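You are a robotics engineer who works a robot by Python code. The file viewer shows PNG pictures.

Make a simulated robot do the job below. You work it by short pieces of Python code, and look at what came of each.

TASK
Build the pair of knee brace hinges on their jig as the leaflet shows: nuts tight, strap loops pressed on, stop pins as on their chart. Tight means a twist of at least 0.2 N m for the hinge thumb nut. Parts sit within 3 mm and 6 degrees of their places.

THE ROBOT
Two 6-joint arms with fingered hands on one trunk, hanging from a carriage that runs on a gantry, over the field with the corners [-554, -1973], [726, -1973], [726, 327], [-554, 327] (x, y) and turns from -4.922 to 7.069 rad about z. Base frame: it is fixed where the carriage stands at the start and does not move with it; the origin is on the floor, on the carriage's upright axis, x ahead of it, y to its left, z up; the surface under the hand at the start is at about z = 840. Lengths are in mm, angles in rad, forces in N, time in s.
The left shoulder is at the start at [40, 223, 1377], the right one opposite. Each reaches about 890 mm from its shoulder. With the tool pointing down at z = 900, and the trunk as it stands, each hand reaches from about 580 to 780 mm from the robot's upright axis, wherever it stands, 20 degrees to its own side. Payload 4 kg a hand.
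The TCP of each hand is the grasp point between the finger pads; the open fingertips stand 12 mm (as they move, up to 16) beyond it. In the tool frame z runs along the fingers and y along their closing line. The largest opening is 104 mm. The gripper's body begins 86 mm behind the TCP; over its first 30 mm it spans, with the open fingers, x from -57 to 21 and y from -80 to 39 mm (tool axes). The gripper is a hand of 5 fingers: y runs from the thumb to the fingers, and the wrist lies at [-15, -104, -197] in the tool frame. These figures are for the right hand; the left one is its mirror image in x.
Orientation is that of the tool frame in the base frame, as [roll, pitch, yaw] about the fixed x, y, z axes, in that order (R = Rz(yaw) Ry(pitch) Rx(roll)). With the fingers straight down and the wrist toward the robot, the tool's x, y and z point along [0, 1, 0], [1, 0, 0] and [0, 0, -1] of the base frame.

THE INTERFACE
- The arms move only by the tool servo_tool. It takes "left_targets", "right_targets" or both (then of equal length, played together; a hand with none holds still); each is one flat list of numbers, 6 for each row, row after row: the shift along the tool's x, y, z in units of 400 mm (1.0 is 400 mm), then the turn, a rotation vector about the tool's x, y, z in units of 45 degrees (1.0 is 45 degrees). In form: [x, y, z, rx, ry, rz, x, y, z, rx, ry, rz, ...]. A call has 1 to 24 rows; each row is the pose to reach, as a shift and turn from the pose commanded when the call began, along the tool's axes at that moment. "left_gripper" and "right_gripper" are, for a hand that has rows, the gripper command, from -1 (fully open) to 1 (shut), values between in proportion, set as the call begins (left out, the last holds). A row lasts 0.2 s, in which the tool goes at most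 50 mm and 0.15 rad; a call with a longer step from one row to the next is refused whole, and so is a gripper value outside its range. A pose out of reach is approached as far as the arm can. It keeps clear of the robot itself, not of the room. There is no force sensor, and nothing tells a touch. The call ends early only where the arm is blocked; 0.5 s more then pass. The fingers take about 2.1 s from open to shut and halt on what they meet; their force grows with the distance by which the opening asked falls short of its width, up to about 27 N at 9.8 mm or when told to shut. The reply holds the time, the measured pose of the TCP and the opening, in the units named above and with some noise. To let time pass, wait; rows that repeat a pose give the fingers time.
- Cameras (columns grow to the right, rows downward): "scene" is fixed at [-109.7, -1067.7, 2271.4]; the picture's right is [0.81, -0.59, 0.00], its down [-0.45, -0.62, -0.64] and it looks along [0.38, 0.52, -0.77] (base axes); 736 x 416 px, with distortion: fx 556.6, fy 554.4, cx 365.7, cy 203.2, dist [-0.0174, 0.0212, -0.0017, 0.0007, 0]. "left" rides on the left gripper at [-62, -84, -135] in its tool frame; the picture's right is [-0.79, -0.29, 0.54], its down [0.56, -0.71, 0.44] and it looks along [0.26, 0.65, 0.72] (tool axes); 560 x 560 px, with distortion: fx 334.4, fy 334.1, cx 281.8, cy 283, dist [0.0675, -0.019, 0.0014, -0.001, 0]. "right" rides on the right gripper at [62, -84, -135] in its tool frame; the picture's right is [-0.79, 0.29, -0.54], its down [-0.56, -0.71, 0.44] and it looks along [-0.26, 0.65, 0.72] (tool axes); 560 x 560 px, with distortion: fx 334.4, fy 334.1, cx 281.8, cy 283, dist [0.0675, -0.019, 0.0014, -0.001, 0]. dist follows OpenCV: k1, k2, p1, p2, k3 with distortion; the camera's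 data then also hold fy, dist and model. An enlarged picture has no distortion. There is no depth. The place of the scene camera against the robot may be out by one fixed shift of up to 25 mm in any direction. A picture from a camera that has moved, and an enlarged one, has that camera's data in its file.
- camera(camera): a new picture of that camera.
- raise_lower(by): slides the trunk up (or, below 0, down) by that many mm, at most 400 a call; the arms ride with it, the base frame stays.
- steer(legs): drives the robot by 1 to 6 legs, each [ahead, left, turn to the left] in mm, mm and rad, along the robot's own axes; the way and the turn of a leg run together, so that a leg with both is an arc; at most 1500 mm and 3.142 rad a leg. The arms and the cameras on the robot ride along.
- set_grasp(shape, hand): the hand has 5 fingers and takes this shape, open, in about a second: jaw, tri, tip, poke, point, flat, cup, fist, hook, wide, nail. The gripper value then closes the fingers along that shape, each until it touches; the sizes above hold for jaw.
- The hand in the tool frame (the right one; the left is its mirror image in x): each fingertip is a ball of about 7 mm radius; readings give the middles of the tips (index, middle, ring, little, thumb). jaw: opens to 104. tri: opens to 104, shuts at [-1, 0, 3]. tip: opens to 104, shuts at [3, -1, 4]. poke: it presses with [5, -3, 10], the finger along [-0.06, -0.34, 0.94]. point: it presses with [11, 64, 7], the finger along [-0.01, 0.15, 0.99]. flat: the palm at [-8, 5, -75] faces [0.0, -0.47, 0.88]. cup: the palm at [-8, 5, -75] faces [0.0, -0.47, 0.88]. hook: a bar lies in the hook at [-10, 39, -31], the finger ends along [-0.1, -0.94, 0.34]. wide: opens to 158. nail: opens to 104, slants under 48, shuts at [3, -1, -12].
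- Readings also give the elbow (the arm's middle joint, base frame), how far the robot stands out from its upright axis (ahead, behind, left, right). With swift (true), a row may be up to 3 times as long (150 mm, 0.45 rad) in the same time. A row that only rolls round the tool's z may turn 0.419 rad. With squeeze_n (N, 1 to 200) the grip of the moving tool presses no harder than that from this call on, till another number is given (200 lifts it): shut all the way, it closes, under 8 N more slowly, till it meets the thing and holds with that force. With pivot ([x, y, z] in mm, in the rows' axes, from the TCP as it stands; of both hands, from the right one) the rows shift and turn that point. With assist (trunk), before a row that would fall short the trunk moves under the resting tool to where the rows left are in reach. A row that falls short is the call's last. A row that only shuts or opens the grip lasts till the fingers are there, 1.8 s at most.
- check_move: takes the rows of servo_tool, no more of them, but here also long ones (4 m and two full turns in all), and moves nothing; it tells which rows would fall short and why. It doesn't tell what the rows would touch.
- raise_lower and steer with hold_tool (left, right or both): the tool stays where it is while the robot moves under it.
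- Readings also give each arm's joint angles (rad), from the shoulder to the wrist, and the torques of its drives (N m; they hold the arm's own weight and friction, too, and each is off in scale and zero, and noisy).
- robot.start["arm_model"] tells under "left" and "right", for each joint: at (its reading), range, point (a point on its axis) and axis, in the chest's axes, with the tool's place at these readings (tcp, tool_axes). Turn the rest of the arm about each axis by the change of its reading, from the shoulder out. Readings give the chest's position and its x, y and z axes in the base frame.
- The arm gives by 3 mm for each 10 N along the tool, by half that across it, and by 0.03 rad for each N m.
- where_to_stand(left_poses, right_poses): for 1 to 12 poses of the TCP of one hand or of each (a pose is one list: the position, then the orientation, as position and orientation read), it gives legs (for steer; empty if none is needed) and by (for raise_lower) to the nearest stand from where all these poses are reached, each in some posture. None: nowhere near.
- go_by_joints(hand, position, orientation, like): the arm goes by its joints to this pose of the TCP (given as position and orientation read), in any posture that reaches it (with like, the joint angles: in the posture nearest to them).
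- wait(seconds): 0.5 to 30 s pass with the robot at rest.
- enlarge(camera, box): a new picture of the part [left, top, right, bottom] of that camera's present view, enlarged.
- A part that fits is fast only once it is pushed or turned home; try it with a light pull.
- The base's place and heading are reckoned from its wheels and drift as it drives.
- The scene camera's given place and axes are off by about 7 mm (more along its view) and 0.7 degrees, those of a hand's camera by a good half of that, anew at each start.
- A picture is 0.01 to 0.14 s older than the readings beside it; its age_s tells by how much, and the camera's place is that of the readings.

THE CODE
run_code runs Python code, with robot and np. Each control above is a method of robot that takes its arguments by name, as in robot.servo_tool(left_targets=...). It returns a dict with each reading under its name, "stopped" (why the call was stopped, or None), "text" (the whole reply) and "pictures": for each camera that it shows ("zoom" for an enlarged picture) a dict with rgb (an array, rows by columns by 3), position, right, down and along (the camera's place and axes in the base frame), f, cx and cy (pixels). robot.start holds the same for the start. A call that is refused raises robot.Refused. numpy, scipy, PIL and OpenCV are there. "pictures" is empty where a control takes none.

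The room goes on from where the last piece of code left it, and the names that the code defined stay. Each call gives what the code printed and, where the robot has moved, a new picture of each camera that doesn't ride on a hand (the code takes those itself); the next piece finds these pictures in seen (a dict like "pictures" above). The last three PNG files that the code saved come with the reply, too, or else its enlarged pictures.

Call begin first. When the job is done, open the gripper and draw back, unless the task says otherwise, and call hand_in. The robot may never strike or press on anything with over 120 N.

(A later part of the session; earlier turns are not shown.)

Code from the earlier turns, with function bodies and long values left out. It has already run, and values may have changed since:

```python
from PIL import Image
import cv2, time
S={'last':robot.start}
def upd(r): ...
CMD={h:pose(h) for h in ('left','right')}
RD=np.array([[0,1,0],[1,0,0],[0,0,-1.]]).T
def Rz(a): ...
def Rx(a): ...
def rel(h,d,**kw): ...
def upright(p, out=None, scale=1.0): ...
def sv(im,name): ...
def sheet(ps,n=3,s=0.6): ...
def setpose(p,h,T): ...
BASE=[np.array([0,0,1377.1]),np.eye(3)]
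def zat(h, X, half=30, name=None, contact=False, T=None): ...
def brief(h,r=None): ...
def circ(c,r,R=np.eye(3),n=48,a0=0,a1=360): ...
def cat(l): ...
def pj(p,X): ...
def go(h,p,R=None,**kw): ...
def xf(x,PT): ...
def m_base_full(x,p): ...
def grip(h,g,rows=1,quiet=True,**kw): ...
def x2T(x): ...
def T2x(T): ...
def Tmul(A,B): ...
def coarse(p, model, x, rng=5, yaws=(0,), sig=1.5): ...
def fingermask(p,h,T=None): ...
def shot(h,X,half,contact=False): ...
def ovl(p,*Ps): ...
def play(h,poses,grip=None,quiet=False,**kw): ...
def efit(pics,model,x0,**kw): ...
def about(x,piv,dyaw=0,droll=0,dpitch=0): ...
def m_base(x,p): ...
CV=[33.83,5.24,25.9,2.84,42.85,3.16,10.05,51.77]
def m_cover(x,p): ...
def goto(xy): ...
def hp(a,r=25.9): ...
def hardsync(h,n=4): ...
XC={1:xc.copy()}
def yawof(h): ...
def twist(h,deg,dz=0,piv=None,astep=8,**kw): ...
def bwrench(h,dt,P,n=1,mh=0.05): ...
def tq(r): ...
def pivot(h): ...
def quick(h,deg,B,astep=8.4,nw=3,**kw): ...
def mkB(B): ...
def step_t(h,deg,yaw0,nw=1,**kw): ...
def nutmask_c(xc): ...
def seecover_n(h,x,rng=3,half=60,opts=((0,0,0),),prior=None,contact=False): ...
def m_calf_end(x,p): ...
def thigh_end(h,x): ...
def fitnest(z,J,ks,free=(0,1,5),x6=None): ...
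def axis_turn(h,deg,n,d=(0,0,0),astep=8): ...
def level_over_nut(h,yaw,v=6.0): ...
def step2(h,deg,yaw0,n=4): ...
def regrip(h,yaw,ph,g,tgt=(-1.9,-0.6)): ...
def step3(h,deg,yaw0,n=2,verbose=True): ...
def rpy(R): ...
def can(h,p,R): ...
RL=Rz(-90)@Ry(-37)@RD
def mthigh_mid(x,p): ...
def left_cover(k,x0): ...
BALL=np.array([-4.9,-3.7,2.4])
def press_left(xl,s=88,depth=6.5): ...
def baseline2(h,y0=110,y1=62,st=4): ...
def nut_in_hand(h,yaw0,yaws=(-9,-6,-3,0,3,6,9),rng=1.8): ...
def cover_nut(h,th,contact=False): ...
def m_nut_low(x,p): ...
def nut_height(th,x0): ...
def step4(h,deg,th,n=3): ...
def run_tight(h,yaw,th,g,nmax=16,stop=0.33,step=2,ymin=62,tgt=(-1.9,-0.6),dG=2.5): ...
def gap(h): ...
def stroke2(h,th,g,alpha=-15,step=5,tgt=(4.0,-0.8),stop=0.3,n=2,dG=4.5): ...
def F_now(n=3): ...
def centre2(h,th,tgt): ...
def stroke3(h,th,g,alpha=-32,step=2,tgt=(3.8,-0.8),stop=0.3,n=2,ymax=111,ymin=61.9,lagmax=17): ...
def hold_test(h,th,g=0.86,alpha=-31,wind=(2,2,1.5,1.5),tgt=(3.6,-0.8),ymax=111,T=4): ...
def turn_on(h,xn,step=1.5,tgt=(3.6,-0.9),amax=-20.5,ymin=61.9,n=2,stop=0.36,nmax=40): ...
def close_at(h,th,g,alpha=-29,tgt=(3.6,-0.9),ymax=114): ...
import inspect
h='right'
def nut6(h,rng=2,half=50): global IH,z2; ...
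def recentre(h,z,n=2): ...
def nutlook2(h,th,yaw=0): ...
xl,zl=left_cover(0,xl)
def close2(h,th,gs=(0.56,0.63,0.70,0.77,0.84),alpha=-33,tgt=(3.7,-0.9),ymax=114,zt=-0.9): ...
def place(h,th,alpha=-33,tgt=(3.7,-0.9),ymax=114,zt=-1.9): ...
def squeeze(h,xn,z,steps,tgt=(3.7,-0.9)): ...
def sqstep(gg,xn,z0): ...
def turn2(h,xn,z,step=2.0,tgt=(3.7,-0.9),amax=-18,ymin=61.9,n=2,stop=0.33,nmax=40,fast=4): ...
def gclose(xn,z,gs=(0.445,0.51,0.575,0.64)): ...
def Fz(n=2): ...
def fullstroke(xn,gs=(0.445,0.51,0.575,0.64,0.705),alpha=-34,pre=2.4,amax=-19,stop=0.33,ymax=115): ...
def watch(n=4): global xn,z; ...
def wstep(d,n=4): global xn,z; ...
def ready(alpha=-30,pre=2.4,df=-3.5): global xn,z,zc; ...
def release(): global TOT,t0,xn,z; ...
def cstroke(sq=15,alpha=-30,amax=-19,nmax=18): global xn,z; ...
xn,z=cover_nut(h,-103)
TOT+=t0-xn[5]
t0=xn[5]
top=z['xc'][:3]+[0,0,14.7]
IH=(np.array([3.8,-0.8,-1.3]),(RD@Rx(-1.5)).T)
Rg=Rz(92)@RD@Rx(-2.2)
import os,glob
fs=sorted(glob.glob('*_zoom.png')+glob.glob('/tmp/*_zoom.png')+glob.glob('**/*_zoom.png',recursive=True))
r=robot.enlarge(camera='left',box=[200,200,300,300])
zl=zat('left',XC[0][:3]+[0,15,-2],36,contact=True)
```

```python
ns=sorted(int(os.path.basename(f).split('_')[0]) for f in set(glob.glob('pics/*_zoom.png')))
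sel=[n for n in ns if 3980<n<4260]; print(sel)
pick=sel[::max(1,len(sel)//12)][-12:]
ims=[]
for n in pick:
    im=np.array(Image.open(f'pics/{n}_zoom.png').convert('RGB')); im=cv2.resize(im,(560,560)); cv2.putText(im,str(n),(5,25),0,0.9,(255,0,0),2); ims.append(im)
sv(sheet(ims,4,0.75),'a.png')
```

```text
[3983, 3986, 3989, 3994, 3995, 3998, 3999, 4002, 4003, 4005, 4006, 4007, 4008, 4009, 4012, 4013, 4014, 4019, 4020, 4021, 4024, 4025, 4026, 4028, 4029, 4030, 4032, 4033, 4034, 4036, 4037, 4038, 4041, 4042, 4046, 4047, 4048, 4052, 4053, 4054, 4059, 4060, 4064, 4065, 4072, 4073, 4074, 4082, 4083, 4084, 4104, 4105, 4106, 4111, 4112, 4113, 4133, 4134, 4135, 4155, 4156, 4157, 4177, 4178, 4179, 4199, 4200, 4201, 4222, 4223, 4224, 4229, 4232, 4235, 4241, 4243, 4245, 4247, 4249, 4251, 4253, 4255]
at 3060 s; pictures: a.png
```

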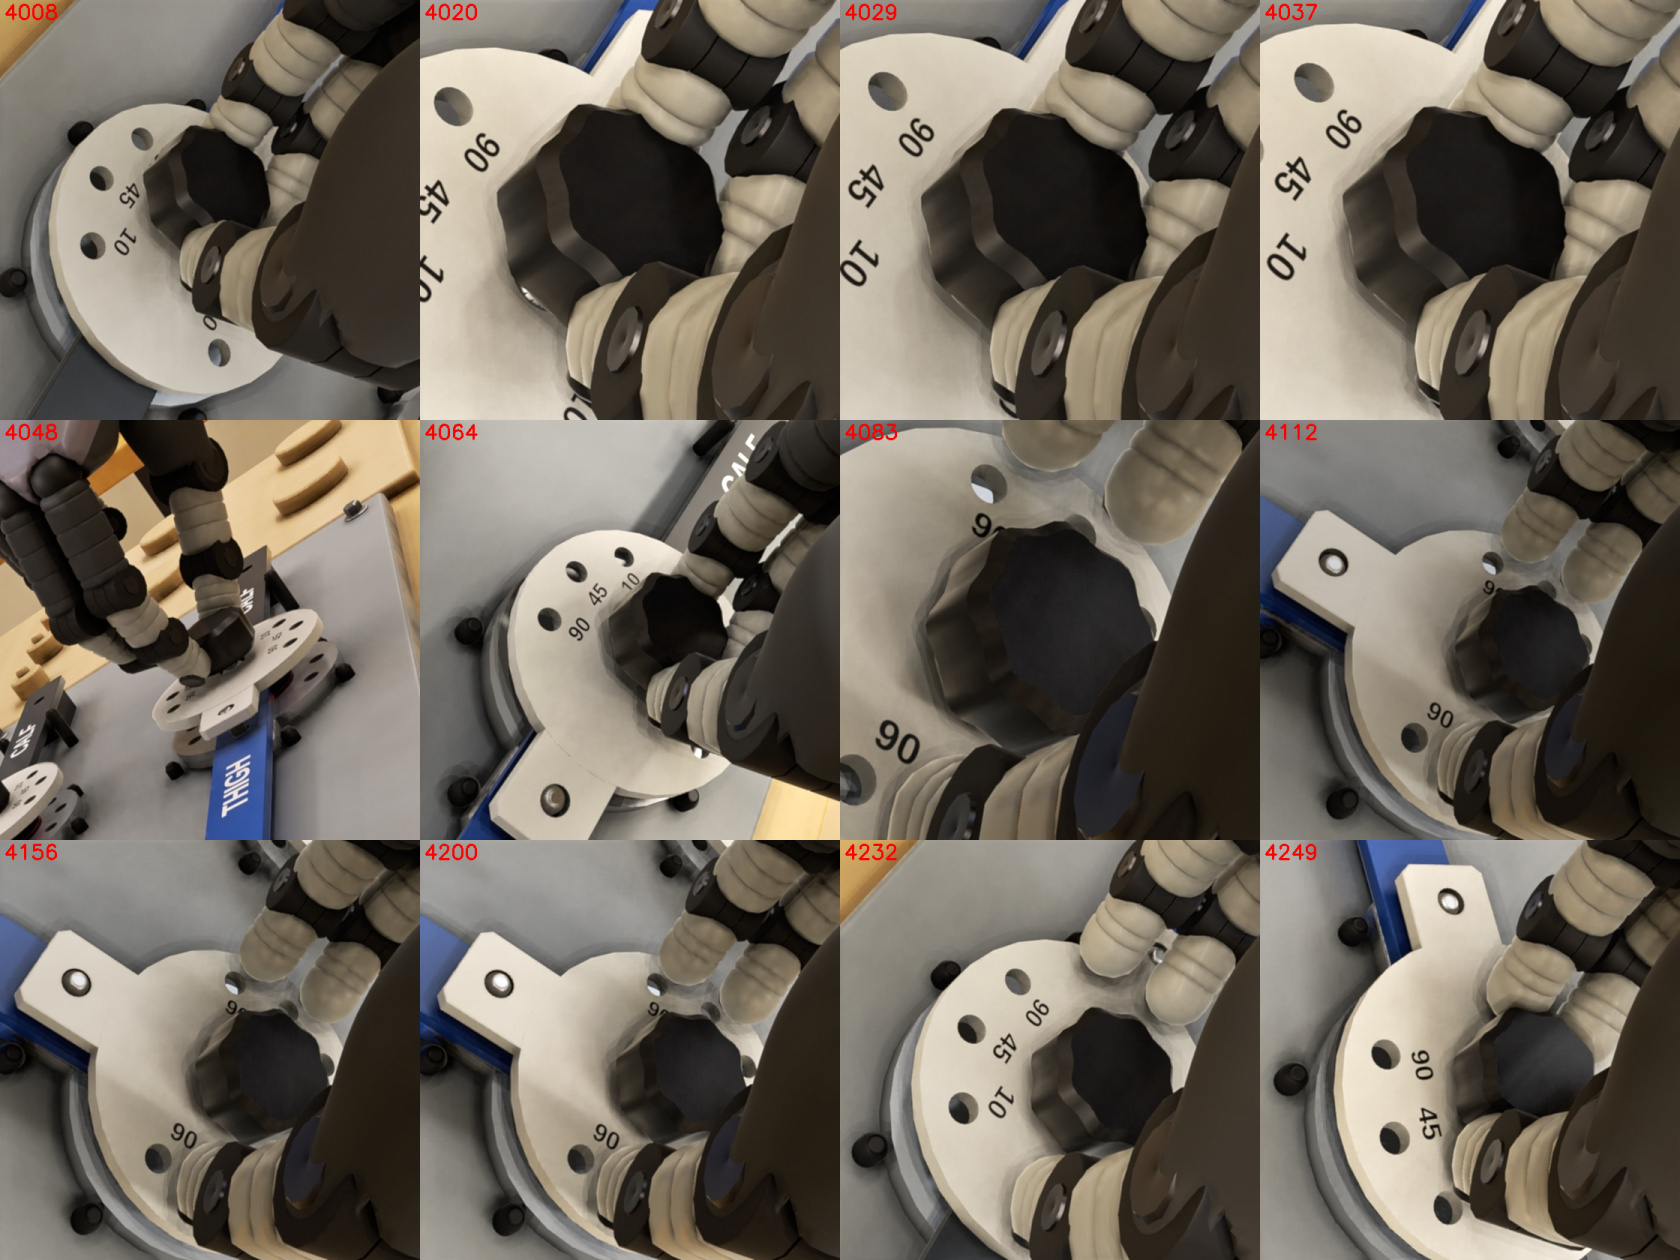

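```python
sel=[n for n in ns if 3700<n<3905]; print(sel)
pick=sel[::max(1,len(sel)//12)][-12:]
ims=[]
for n in pick:
    im=np.array(Image.open(f'pics/{n}_zoom.png').convert('RGB')); im=cv2.resize(im,(560,560)); cv2.putText(im,str(n),(5,25),0,0.9,(255,0,0),2); ims.append(im)
sv(sheet(ims,4,0.75),'a.png')
```

```text
[3703, 3706, 3709, 3712, 3718, 3719, 3720, 3731, 3737, 3743, 3746, 3749, 3752, 3755, 3760, 3765, 3770, 3775, 3779, 3782, 3785, 3788, 3791, 3794, 3797, 3800, 3804, 3811, 3817, 3821, 3824, 3827, 3830, 3833, 3836, 3839, 3842, 3845, 3848, 3851, 3854, 3857, 3860, 3863, 3866, 3870, 3874, 3886]
at 3060 s; pictures: a.png
```

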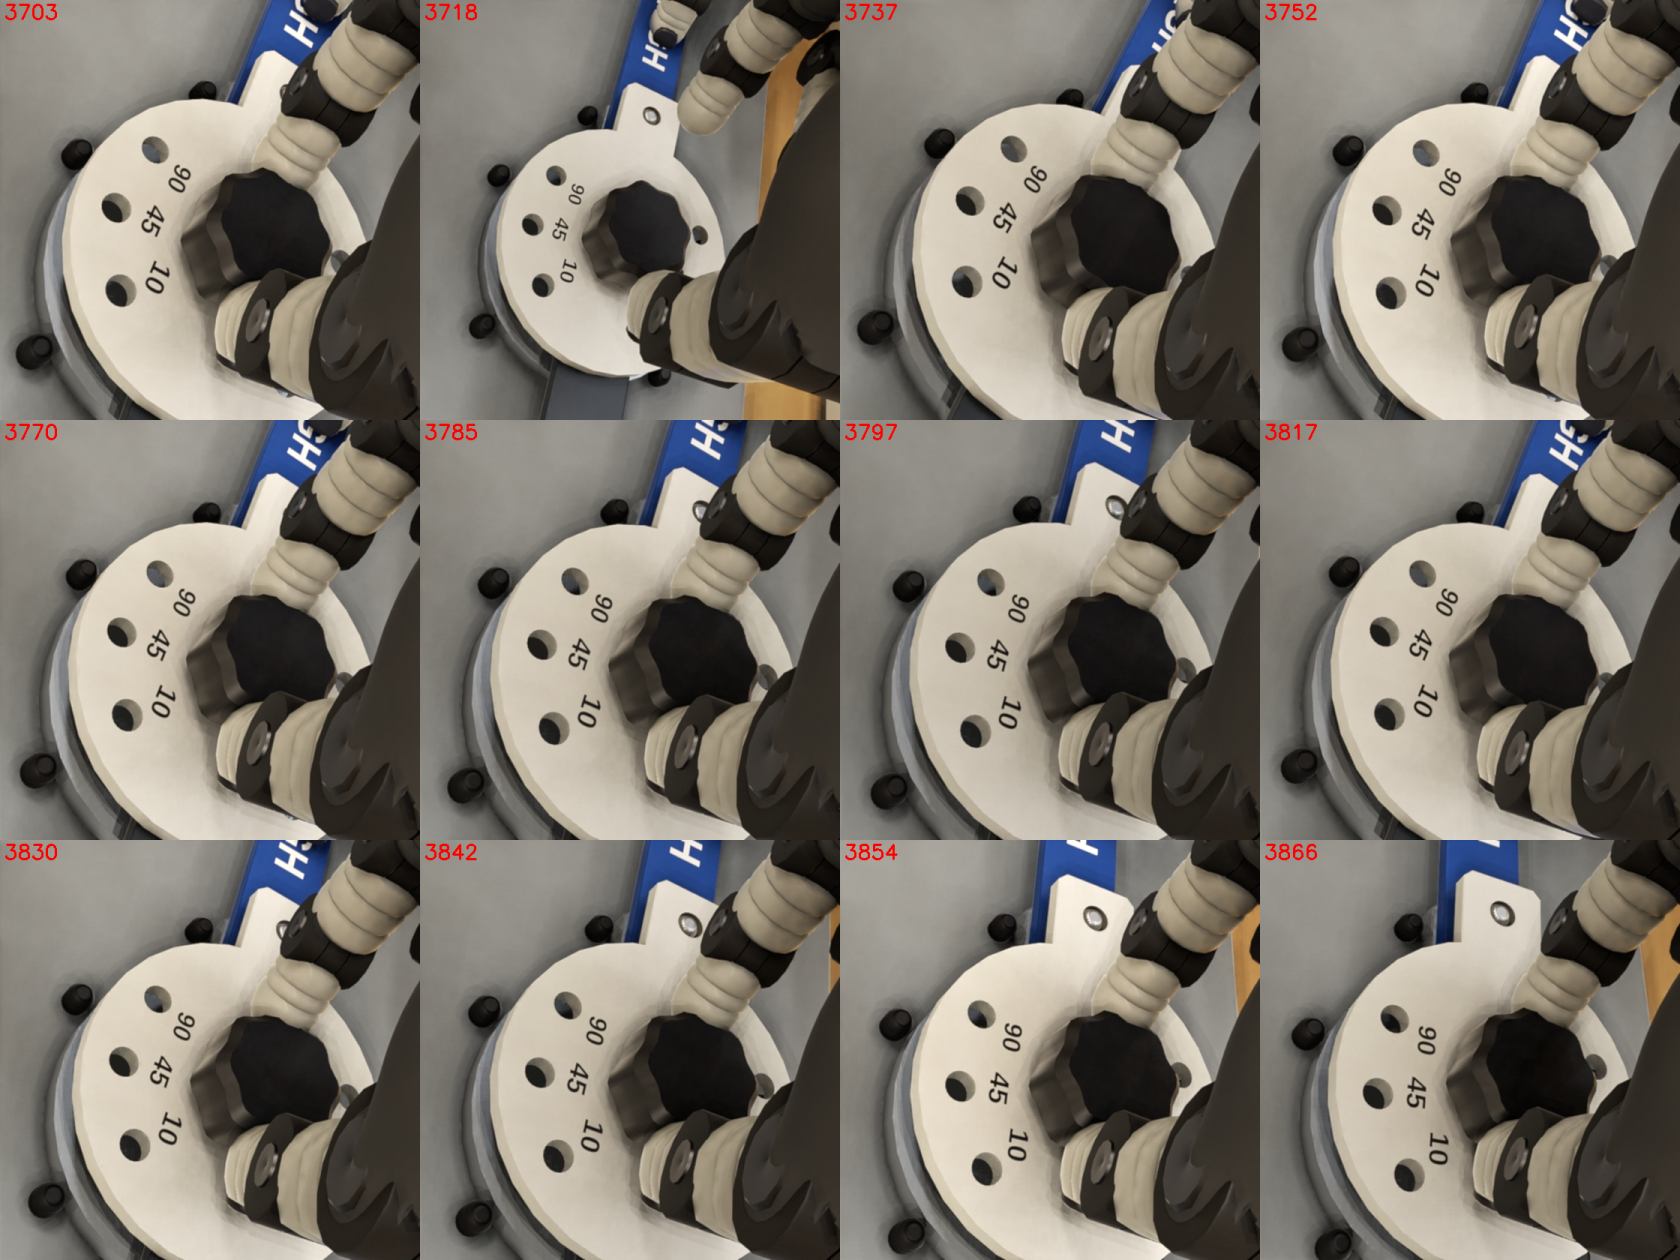

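```python
nearN=xn.copy(); XC[0]=np.r_[z['xc'][:3],0,0,z['xc'][5]]
rel('left',[0,0,7],quiet=True,step=1.5); rel('left',[0,0,12],step=10,quiet=True)
twist(h,92-yawof(h)); rel(h,[0,0,70],step=12,quiet=True); upd(robot.wait(seconds=0.5))
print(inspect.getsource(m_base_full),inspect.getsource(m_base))
pL0=CMD['left'][0].copy()
zl0=shot('left',XC[0][:3]+[0,5,-2],48)
rel('left',[0,0,35],quiet=True); rel('left',[112,0,0],quiet=True); rel('left',[0,0,-35],quiet=True,step=10); upd(robot.wait(seconds=1))
zl1=shot('left',XC[1][:3]+[0,5,-2],48)
sv(np.hstack([upright(zl0,out=840,scale=1.55),upright(zl1,out=840,scale=1.55)]),'a.png')
```

```text
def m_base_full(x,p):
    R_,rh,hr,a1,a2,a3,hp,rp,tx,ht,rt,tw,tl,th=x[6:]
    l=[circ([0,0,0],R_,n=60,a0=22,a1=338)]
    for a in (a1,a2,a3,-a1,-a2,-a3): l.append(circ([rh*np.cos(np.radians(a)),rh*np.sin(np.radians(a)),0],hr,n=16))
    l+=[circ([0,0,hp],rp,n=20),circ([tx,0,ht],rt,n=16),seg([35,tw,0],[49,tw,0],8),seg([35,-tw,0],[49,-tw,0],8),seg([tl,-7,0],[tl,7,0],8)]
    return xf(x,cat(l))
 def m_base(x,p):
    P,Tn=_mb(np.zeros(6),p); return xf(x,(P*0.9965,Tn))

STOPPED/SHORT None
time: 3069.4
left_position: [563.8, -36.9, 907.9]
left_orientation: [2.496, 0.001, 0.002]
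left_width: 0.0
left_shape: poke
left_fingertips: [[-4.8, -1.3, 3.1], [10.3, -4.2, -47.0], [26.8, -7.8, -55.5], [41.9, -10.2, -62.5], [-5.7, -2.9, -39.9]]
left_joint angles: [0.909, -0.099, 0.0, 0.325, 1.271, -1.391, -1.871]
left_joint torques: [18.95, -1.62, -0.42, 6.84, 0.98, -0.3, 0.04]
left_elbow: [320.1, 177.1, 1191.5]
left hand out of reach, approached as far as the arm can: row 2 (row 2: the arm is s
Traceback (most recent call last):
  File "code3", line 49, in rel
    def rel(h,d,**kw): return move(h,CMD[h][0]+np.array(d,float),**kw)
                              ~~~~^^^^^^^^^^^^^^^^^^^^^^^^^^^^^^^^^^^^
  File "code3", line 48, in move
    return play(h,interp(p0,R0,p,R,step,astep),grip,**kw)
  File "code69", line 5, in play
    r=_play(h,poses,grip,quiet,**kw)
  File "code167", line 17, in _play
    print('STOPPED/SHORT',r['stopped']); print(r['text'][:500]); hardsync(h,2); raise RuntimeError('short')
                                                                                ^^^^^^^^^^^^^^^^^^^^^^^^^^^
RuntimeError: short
at 3070 s; pictures: scene, 5857_zoom.png
```

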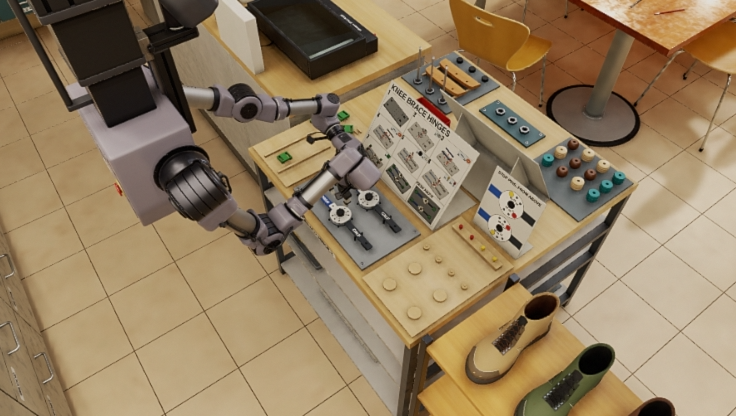

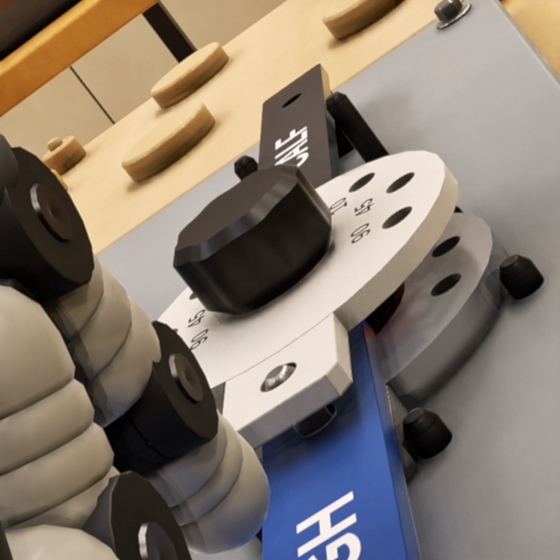

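```python
go('left',pL0+[0,0,30],RL); goto([BASE[0][0]+112,BASE[0][1]])
rel('left',[0,0,-30],step=10); upd(robot.wait(seconds=1))
zl1=shot('left',XC[1][:3]+[0,5,-2],48)
def m_plateside(x,p):
    l=[circ([0,0,0],CV[0]*1.0,n=24,a0=50,a1=110)]
    for a in (65,100): l.append(circ(hp(a),2.85,n=16))
    return xf(x,cat(l))
def stack(zl,x0,th):
    zq=dict(zl); zq['mask']=zl['mask'].copy()
    for P in nutmask_c(x0): cv2.fillConvexPoly(zq['mask'],cv2.convexHull(pj(zl,P).astype(np.int32)),0)
    xc=efit([zq],m_cover,coarse(zq,m_cover,x0,rng=5),search=(2,1,0.6,0.4),prior=[5,5,3,1,1,2]); best=None
    for dth in range(0,45,8):
        x1=T2x(Tmul(x2T(xc),(np.array([0,0,14.8]),np.eye(3)))); x1=np.r_[about(x1,np.zeros(3),dth,0,0),14.8]
        x1=efit([zl],m_nut_low,x1,free=[0,2,5,6],search=(1,0.6,0.3),thr=2.0,verbose=False)
        if best is None or S['q']>best[0]: best=(S['q'],x1)
    xn=best[1]; xp=xc.copy(); xp[2]-=14.5
    xp=efit([zl],m_plateside,xp,free=[0,2,5],search=(1.2,0.6,0.3),thr=2.0,prior=[0.3,1,3,1,1,1])
    print('nut top-cover',round(xn[2]-xc[2],2),'bottom',round(xn[2]-xn[6]-xc[2],2),'cover-plate',round(xc[2]-xp[2],2),'q',best[0])
    return ovl(zl,m_nut_low(xn,zl)[0],m_cover(xc,zl)[0],m_plateside(xp,zl)[0])
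o0=stack(zl0,XC[0],0); o1=stack(zl1,XC[1],0)
sv(np.hstack([o0,o1]),'b.png')
sv(np.hstack([upright(zl0,out=840,scale=1.55),upright(zl1,out=840,scale=1.55)]),'a.png')
```

```text
left t 3071.8 cmd [453.3 -35.5 913.7] fk-cmd [-1.9  0.5 -1. ] [ 0.1 -0.   0.2] w 0.0  
base [ 100.4  -10.8 1377.1] 0.21
left t 3075.1 cmd [563.9 -35.3 883.7] fk-cmd [-0.9  0.5 -1.1] [ 0. -0.  0.] w 0.0  
fit [ 445.61 -122.36  872.42    0.08    0.26   90.29] n 109 good 0.98 med 0.032
fit [ 445.75 -122.36  858.16    0.08    0.26   90.56] n 56 good 1.0 med 0.026
nut top-cover 14.83 bottom 0.02 cover-plate 14.25 q 0.9607843137254902
fit [ 556.14 -122.11  872.79    0.13    0.22   88.21] n 108 good 0.98 med 0.035
fit [ 556.55 -122.11  858.82    0.13    0.22   89.36] n 56 good 1.0 med 0.037
nut top-cover 14.91 bottom 0.26 cover-plate 13.97 q 0.9215686274509803
at 3076 s; pictures: scene, b.png, a.png
```

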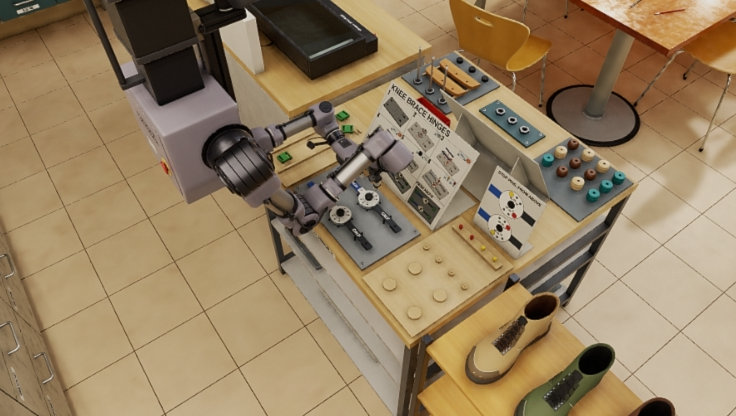

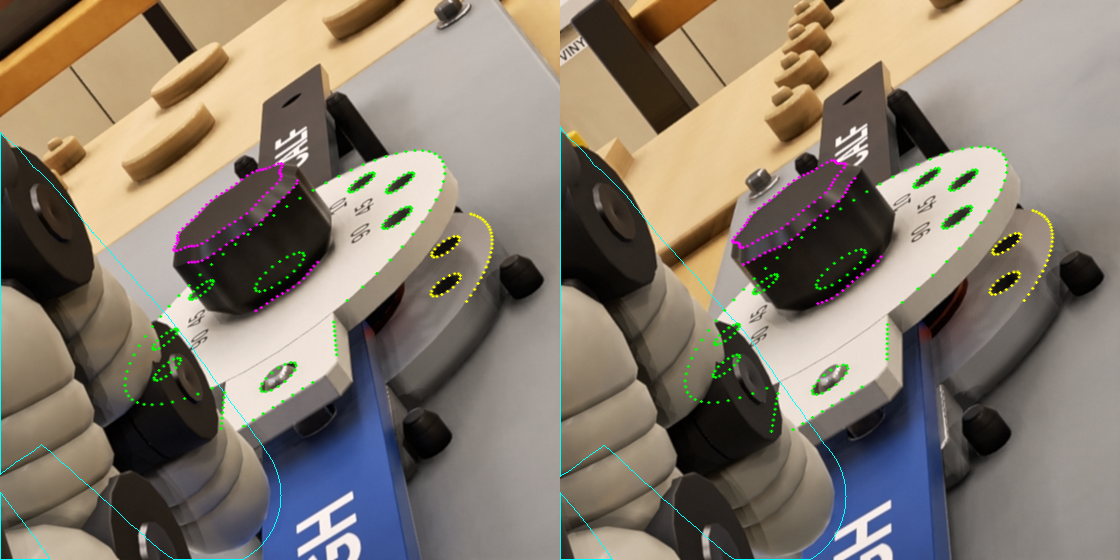

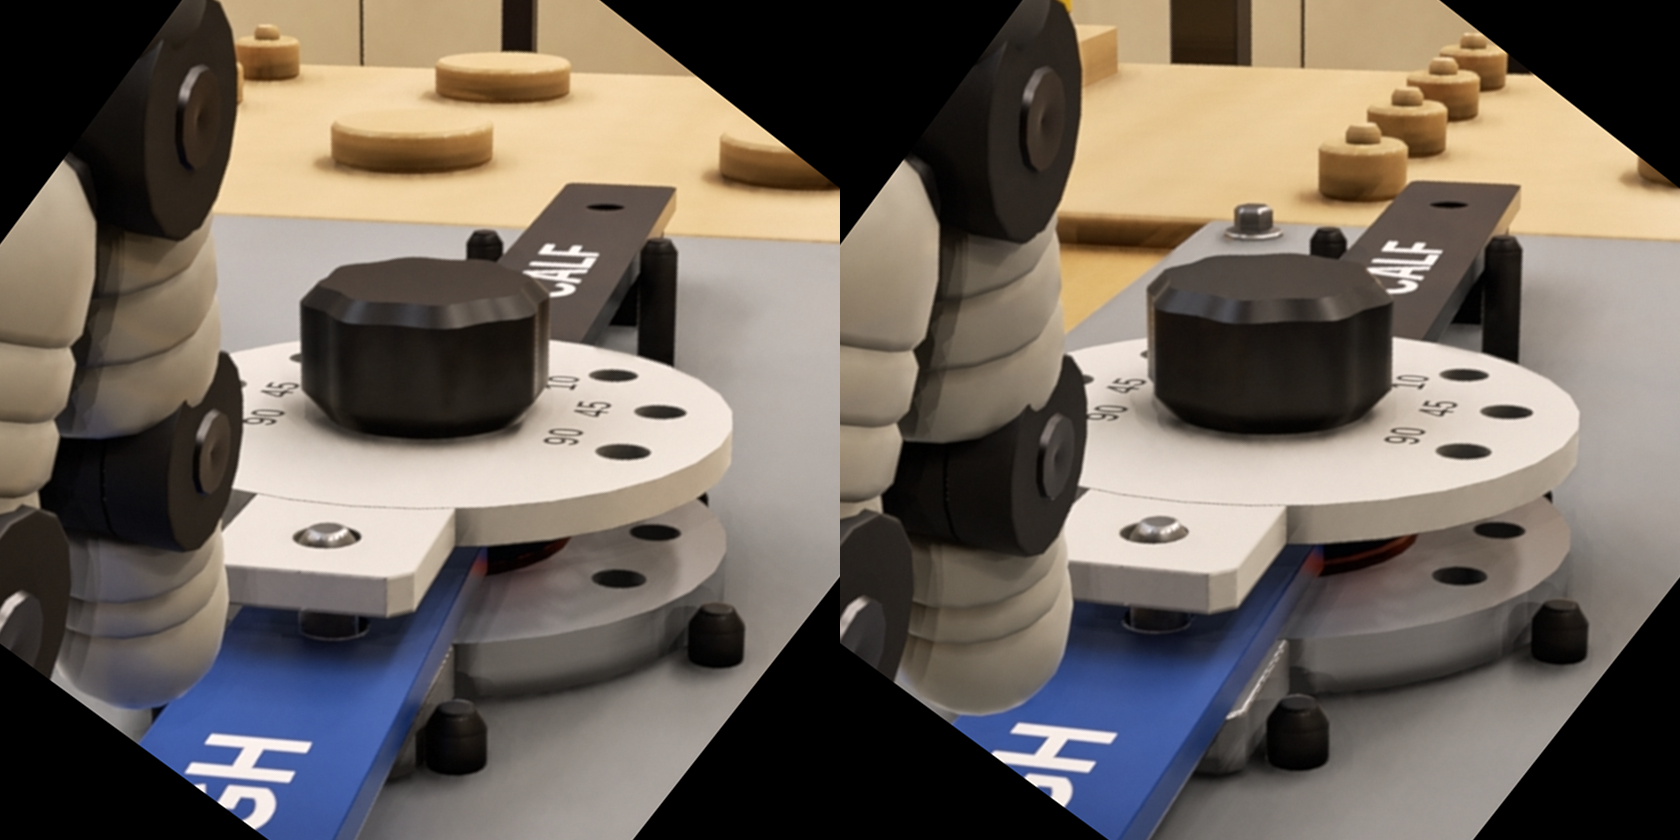

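```python
im=Image.open(f'pics/{ns[-1]}_zoom.png'); print(im.info, im.size)
ns=sorted(int(os.path.basename(f).split('_')[0]) for f in set(glob.glob('pics/*_zoom.png')))
print(len([n for n in ns if n>4255]))
```

```text
{} (560, 560)
300
at 3076 s; pictures: none, as the robot has not moved
```

```python
cand=[]
for n in ns:
    if n<4255: continue
    im=np.array(Image.open(f'pics/{n}_zoom.png').convert('RGB')).astype(int)
    tan=((im[...,0]>170)&(im[...,0]-im[...,2]>65)&(im[...,1]-im[...,2]>35))
    m=tan[:,150:].mean()
    if m>0.02: cand.append(n)
print(cand)
ims=[]
for n in cand[:20]:
    im=np.array(Image.open(f'pics/{n}_zoom.png').convert('RGB')); im=cv2.resize(im,(560,560)); cv2.putText(im,str(n),(5,25),0,0.9,(255,0,0),2); ims.append(im)
sv(sheet(ims,5,0.6),'a.png')
```

```text
[4261, 4288, 4293, 4433, 4513, 4521, 4529, 4534, 4538, 4542, 4599, 5065, 5067, 5512, 5635, 5640, 5841, 5848, 5857, 5870]
at 3076 s; pictures: a.png
```

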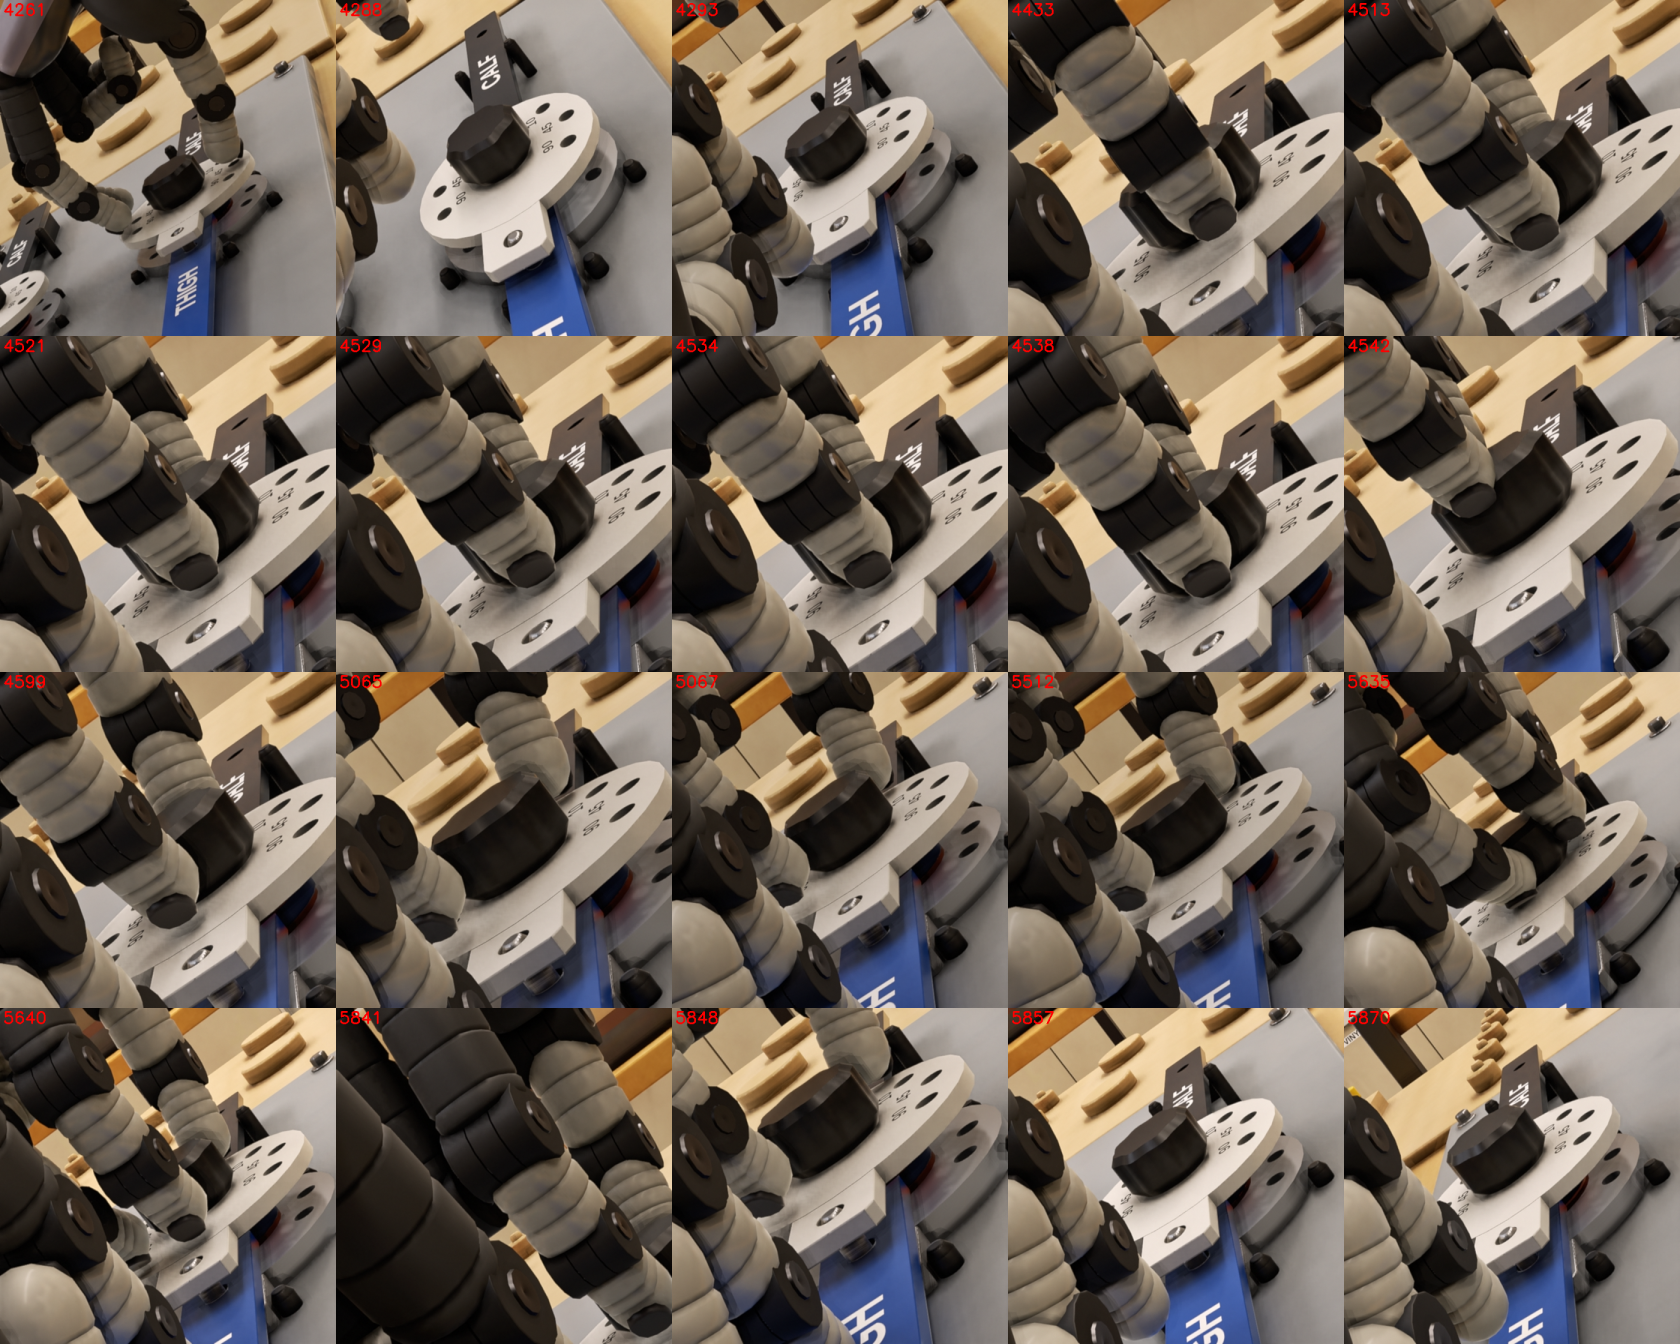

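```python
def recam(n,pos,X,half):
    p={k_:v for k_,v in zl0.items() if k_ not in('mask','ov')}; p['rgb']=np.array(Image.open(f'pics/{n}_zoom.png').convert('RGB')); T=(np.array(pos,float),RL); p=setpose(p,'left',T)
    d=(X-p['position'])@p['along']; s=half*334/d; p['f']=334.4*280/round(s)*1.0; 
    if 'fy' in p: p['fy']=p['f']
    p['cx']=0;p['cy']=0; u=pj(p,X)[0]; p['cx']=280-u[0]; p['cy']=280-u[1]
    return fingermask(p,'left',T)
print(zl0['f'],{k_ for k_ in zl0})
outs=[]
for n,pos,X,half in [(4293,(452.7,-35.3,897.1),np.array([445,-113.8,872.9]),55),(5067,(454,-35,869),xl[:3]+[0,5,5],42),(5512,(454,-35,869),xl[:3]+[0,5,5],42),(5848,(454,-35,869.3),XC[0][:3]+[0,15,-2],36)]:
    p=recam(n,pos,X,half); print(n); outs.append(stack(p,np.r_[445,-122.3,872.7,0,0,89.5],0))
sv(sheet(outs,2,1.0),'a.png')
```

```text
1403.1 {'position', 'f', 'cy', 'cx', 'right', 'rgb', 'T', 'age_s', 'along', 'mask', 'hand', 'down'}
4293
fit [ 444.99 -120.5   872.69    0.43    0.01   88.11] n 111 good 1.0 med 0.041
fit [ 445.21 -120.5   858.34    0.43    0.01   89.27] n 56 good 0.91 med 0.031
nut top-cover 15.04 bottom 0.22 cover-plate 14.35 q 0.9117647058823529
5067
fit [ 444.11 -124.21  872.93    0.05    0.44   89.98] n 127 good 0.94 med 0.045
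fit [ 444.56 -124.21  858.45    0.05    0.44   90.5 ] n 56 good 1.0 med 0.037
nut top-cover 14.87 bottom 0.08 cover-plate 14.48 q 0.9215686274509803
5512
fit [ 445.3  -123.3   872.17    0.22   -0.12   90.36] n 118 good 0.94 med 0.041
fit [ 445.32 -123.3   857.8     0.22   -0.12   90.63] n 56 good 1.0 med 0.03
nut top-cover 14.86 bottom 0.1 cover-plate 14.37 q 0.9313725490196079
5848
fit [ 444.64 -121.2   874.87   -0.04    0.3    90.44] n 120 good 0.96 med 0.033
fit [ 444.81 -121.2   860.3    -0.04    0.3    90.67] n 56 good 1.0 med 0.025
nut top-cover 14.76 bottom 0.02 cover-plate 14.57 q 0.9509803921568627
at 3076 s; pictures: a.png
```

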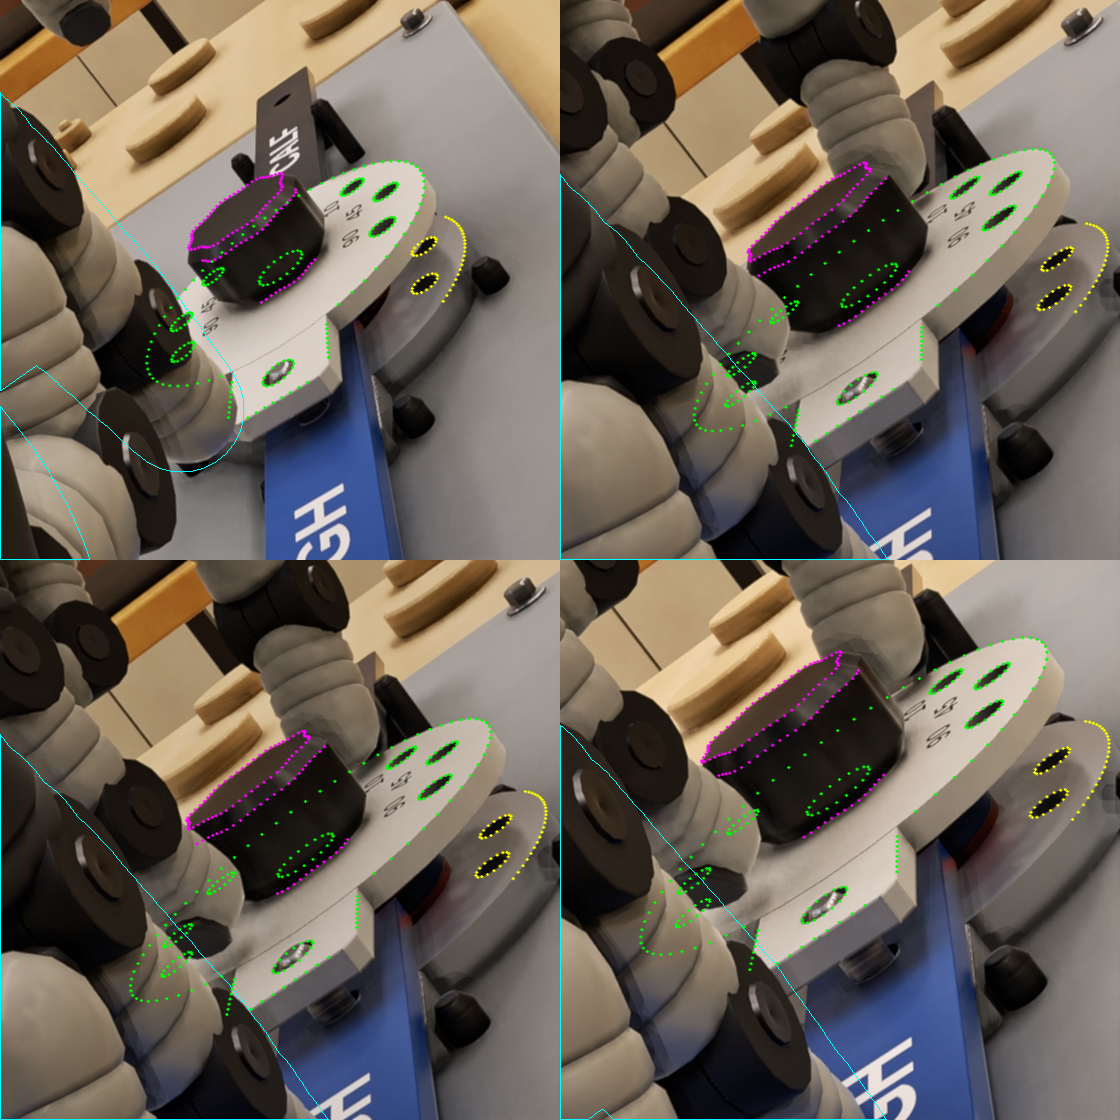

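```python
rel('left',[0,0,25],quiet=True); goto([BASE[0][0]-112,BASE[0][1]]); hardsync('right',4); hardsync('left',3)
h='right';k=0
go(h,CMD[h][0]+[0,0,-15],Rz(90)@RD@Rx(-2.0),quiet=True); upd(robot.wait(seconds=0.5))
xc,z=seecover_n(h,XC[0],rng=4); XC[0]=np.r_[xc[:3],0,0,xc[5]]
c,R=x2T(XC[0]); tgt=c+R@[88,0,0]; tgt[2]=893
go('left',tgt-RL@BALL,RL,step=12,quiet=True); upd(robot.wait(seconds=0.5))
xl,zl=left_cover(0,XC[0]); press_left(xl)
Rg=Rz(90)@RD@Rx(-2.0); top=XC[0][:3]+[0,0,14.7]; grip(h,0.3,squeeze_n=200)
go(h,top+[0,0,15]-Rg@IH[0],Rg,step=12,quiet=True); upd(robot.wait(seconds=0.5))
xc,z=seecover_n(h,XC[0],rng=3); XC[0]=np.r_[xc[:3],0,0,xc[5]]; top=XC[0][:3]+[0,0,14.7]
go(h,top+[0,0,0.5]-Rg@IH[0],Rg,step=6); upd(robot.wait(seconds=0.5))
xn,z=centre2(h,-204.1+xc[5]+180,(3.6,-0.9))
Bf=baseline2(h); twist(h,90-yawof(h)); sv(z['ov'],'a.png')
```

```text
base [  -9.2  -12.3 1377.1] 0.15
cover [ 444.1  -124.61  873.41    0.16    0.31   90.64] q 0.99
fit [ 444.36 -123.55  872.35    0.11    0.28   90.31] n 112 good 0.98 med 0.039
left t 3086.3 cmd [448.8 -37.1 878.4] fk-cmd [-0.6 -0.2 -0.1] [ 0.1 -0.1 -0. ] w 0.0  
left t 3087.9 cmd [448.8 -37.1 874.4] fk-cmd [-1.4 -0.1 -0.7] [ 0.   0.1 -0. ] w 0.0  
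left t 3088.9 cmd [448.8 -37.1 871.9] fk-cmd [-0.9 -0.2  0.2] [ 0.   0.1 -0.1] w 0.0  
left t 3090.0 cmd [448.8 -37.1 869.4] fk-cmd [-0.1  0.4  1.1] [ 0. -0. -0.] w 0.0  
left t 3091.1 cmd [448.8 -37.1 867.4] fk-cmd [-0.1  0.9  1.9] [-0.   0.1 -0. ] w 0.0  
left t 3092.2 cmd [448.8 -37.1 865.9] fk-cmd [0.3 1.3 2.7] [-0.1 -0.  -0.2] w 0.0  
left t 3093.1 cmd [448.8 -37.1 864.4] fk-cmd [0.8 0.6 4.4] [-0.3  0.1 -0.2] w 0.0  
cover [ 443.12 -124.23  872.65    0.13    0.1    90.52] q 0.98
right t 3098.1 cmd [ 446.9 -123.4  886.6] fk-cmd [ 0.1 -1.6 -0.3] [ 0.3  0.  -0.2] w 35.3  
centred [ 3.5 -1.7  0. ] nut 66.7 (np.float64(0.98), np.float64(0.88))
baseline residual [0.098 0.072 0.066 0.106 0.013 0.012 0.012 0.002]
at 3140 s; pictures: scene, a.png
```

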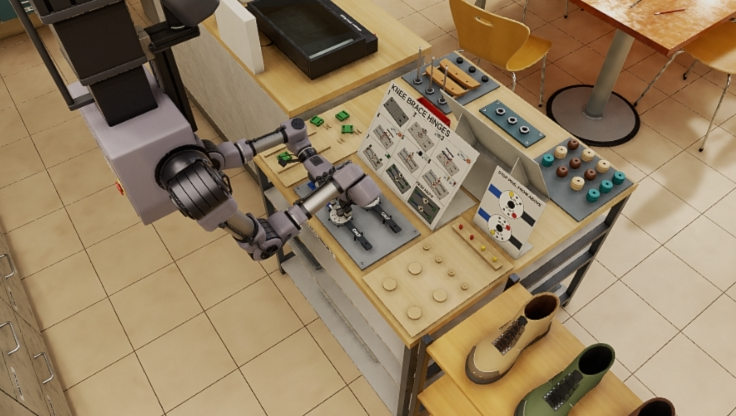

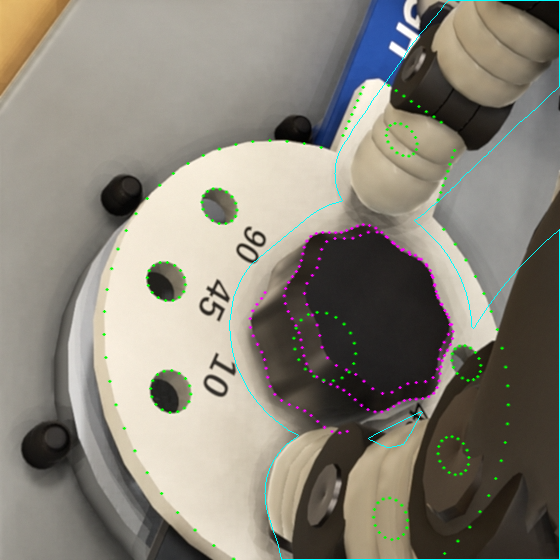

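```python
grip(h,0.37)
xn,z=place(h,xn[5],zt=-1.1,alpha=-33,tgt=(3.5,-0.9),ymax=115); t0=xn[5]; zc=CMD[h][0][2]-0.5
for gg in (0.435,0.50):
    xn,z,bad=sqstep(gg,xn,-1.1); o=watch(2)
for i in range(5):
    al,m,G=wstep(-2.5,2)
    if al>-25 or z['inh'][2]>0.3: break
```

```text
centred [ 3.7 -1.  -1.3] nut 66.5 yaw 99.7 (np.float64(0.99), np.float64(0.83))
0.435 nut-cover -24.2 inh [ 3.6 -0.1 -1.2] cov [ 0.1  0.1 90.3] w 31.4 [ 7.5 21.3  4.1] [  0.6 -21.6   2.4] F [0.4 0.  0.1]
   G [28.7 28.7] nut [-24. -24.] x [3.5 3.7] z [-1.2 -1.2]
0.5 nut-cover -24.0 inh [ 3.7 -0.6 -1.3] cov [ 0.1  0.1 90.2] w 28.6 [ 6.3 19.6  4.2] [  0.2 -20.1   2.4] F [ 1.6 -0.2 -1. ]
   G [25.2 25.1] nut [-24.1 -23.9] x [3.8 3.8] z [-1.2 -1.1]
97.2 Mz 0.02 tau7 -0.02 F [ 0.1 -0.  -0.2] nut-cover -24.0 alpha -30.8 inh [ 3.2 -0.5 -0.7] cov [ 0.2  0.  90.4] G [25.1 25.1]
94.7 Mz 0.04 tau7 -0.03 F [-0. -0.  0.] nut-cover -23.7 alpha -28.1 inh [ 3.9 -0.7 -0.6] cov [ 0.1  0.1 90.3] G [25.1 25.1]
92.2 Mz -0.01 tau7 0.01 F [-0.1 -0.1  0. ] nut-cover -23.9 alpha -25.7 inh [ 3.4 -0.6 -0.7] cov [ 0.2  0.1 90.5] G [25.1 25.1]
89.7 Mz 0.03 tau7 -0.03 F [-0.2 -1.2  0.6] nut-cover -24.0 alpha -23.4 inh [ 3.6  0.3 -0.7] cov [ 0.  -0.2 90.4] G [25.1 25.1]
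at 3156 s; pictures: scene, 6043_zoom.png, 6047_zoom.png, 6051_zoom.png
```

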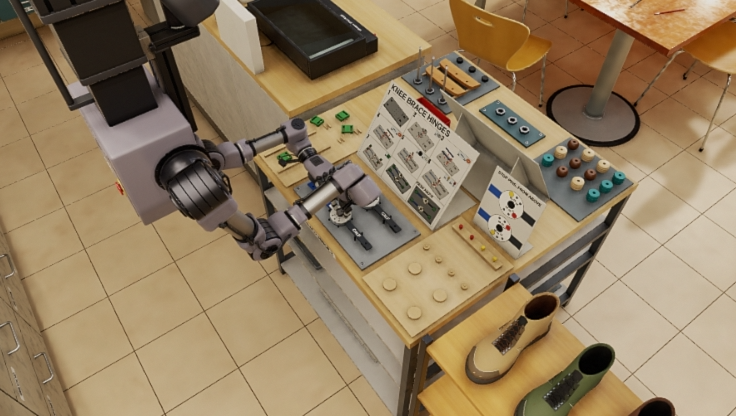

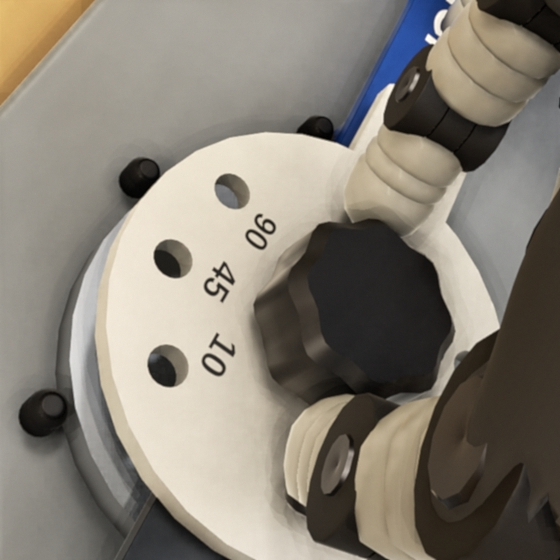

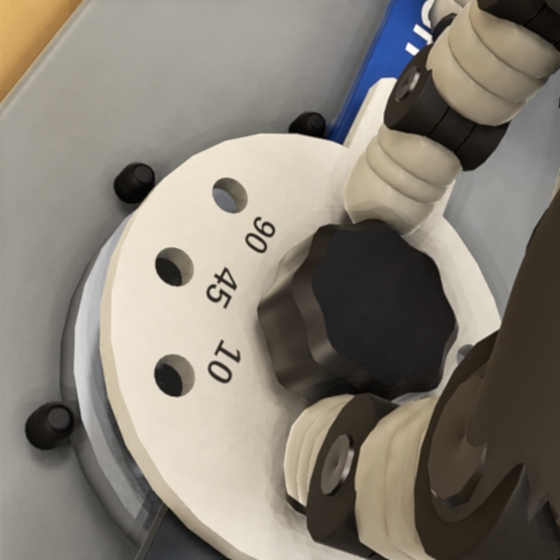

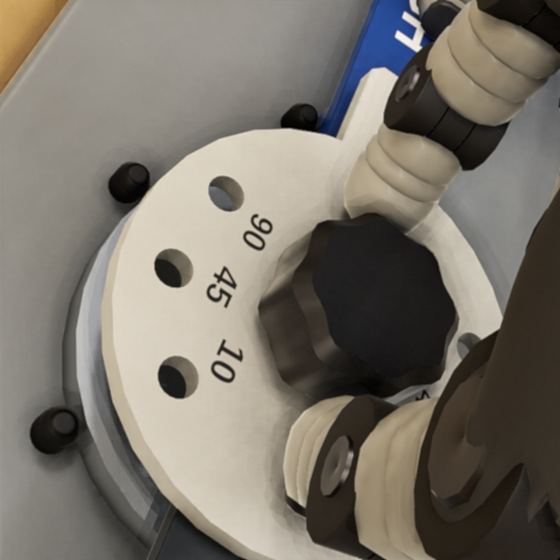

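```python
rel(h,[0,0,-0.5],quiet=True)
def look(n=3):
    global xn,z
    L=[];G=[]
    for i in range(n): L.append(tq(upd(robot.wait(seconds=0.5)))); G.append(gap(h)-15.5)
    dd=np.mean(L,0)-Bf(yawof(h)); W=bwrench(h,dd,pivot(h),n)[0]; xn,z=cover_nut(h,xn[5]); al=(xn[5]-yawof(h)+45)%45-45
    print('  ',round(yawof(h),1),'Mz',W[5].round(2),'F',W[:3].round(1),'n',round(xn[5]-z['xc'][5],1),'alpha',round(al,1),'inh',z['inh'].round(1),'cov',z['xc'][3:].round(1),'G',np.round(G,1),'w',S['last']['right_width']); return al,W[5],np.array(G)
for gg in (0.565,0.63):
    play(h,[CMD[h]],grip=gg,quiet=True); print(gg,round(gap(h)-15.5,1)); al,m,G=look()
    if z['inh'][2]>0.5 or G.min()<12 or np.abs(z['xc'][3:5]).max()>1.2: release(); break
    if G.std()>0.8: break
```

```text
0.565 23.0
   89.7 Mz -0.02 F [ 1.1 -0.9  0.2] n -24.0 alpha -23.4 inh [ 3.1  0.  -1.5] cov [ 0.1 -0.2 90.3] G [22.5 22.5 22.8] w 24.3
0.63 22.8
   89.7 Mz -0.06 F [ 1.4 -0.8  0.6] n -24.0 alpha -23.4 inh [ 2.8  0.  -1.2] cov [ 0.1 -0.2 90.2] G [21.6 21.1 22.6] w 21.1
at 3161 s; pictures: scene, 6058_zoom.png, 6063_zoom.png
```

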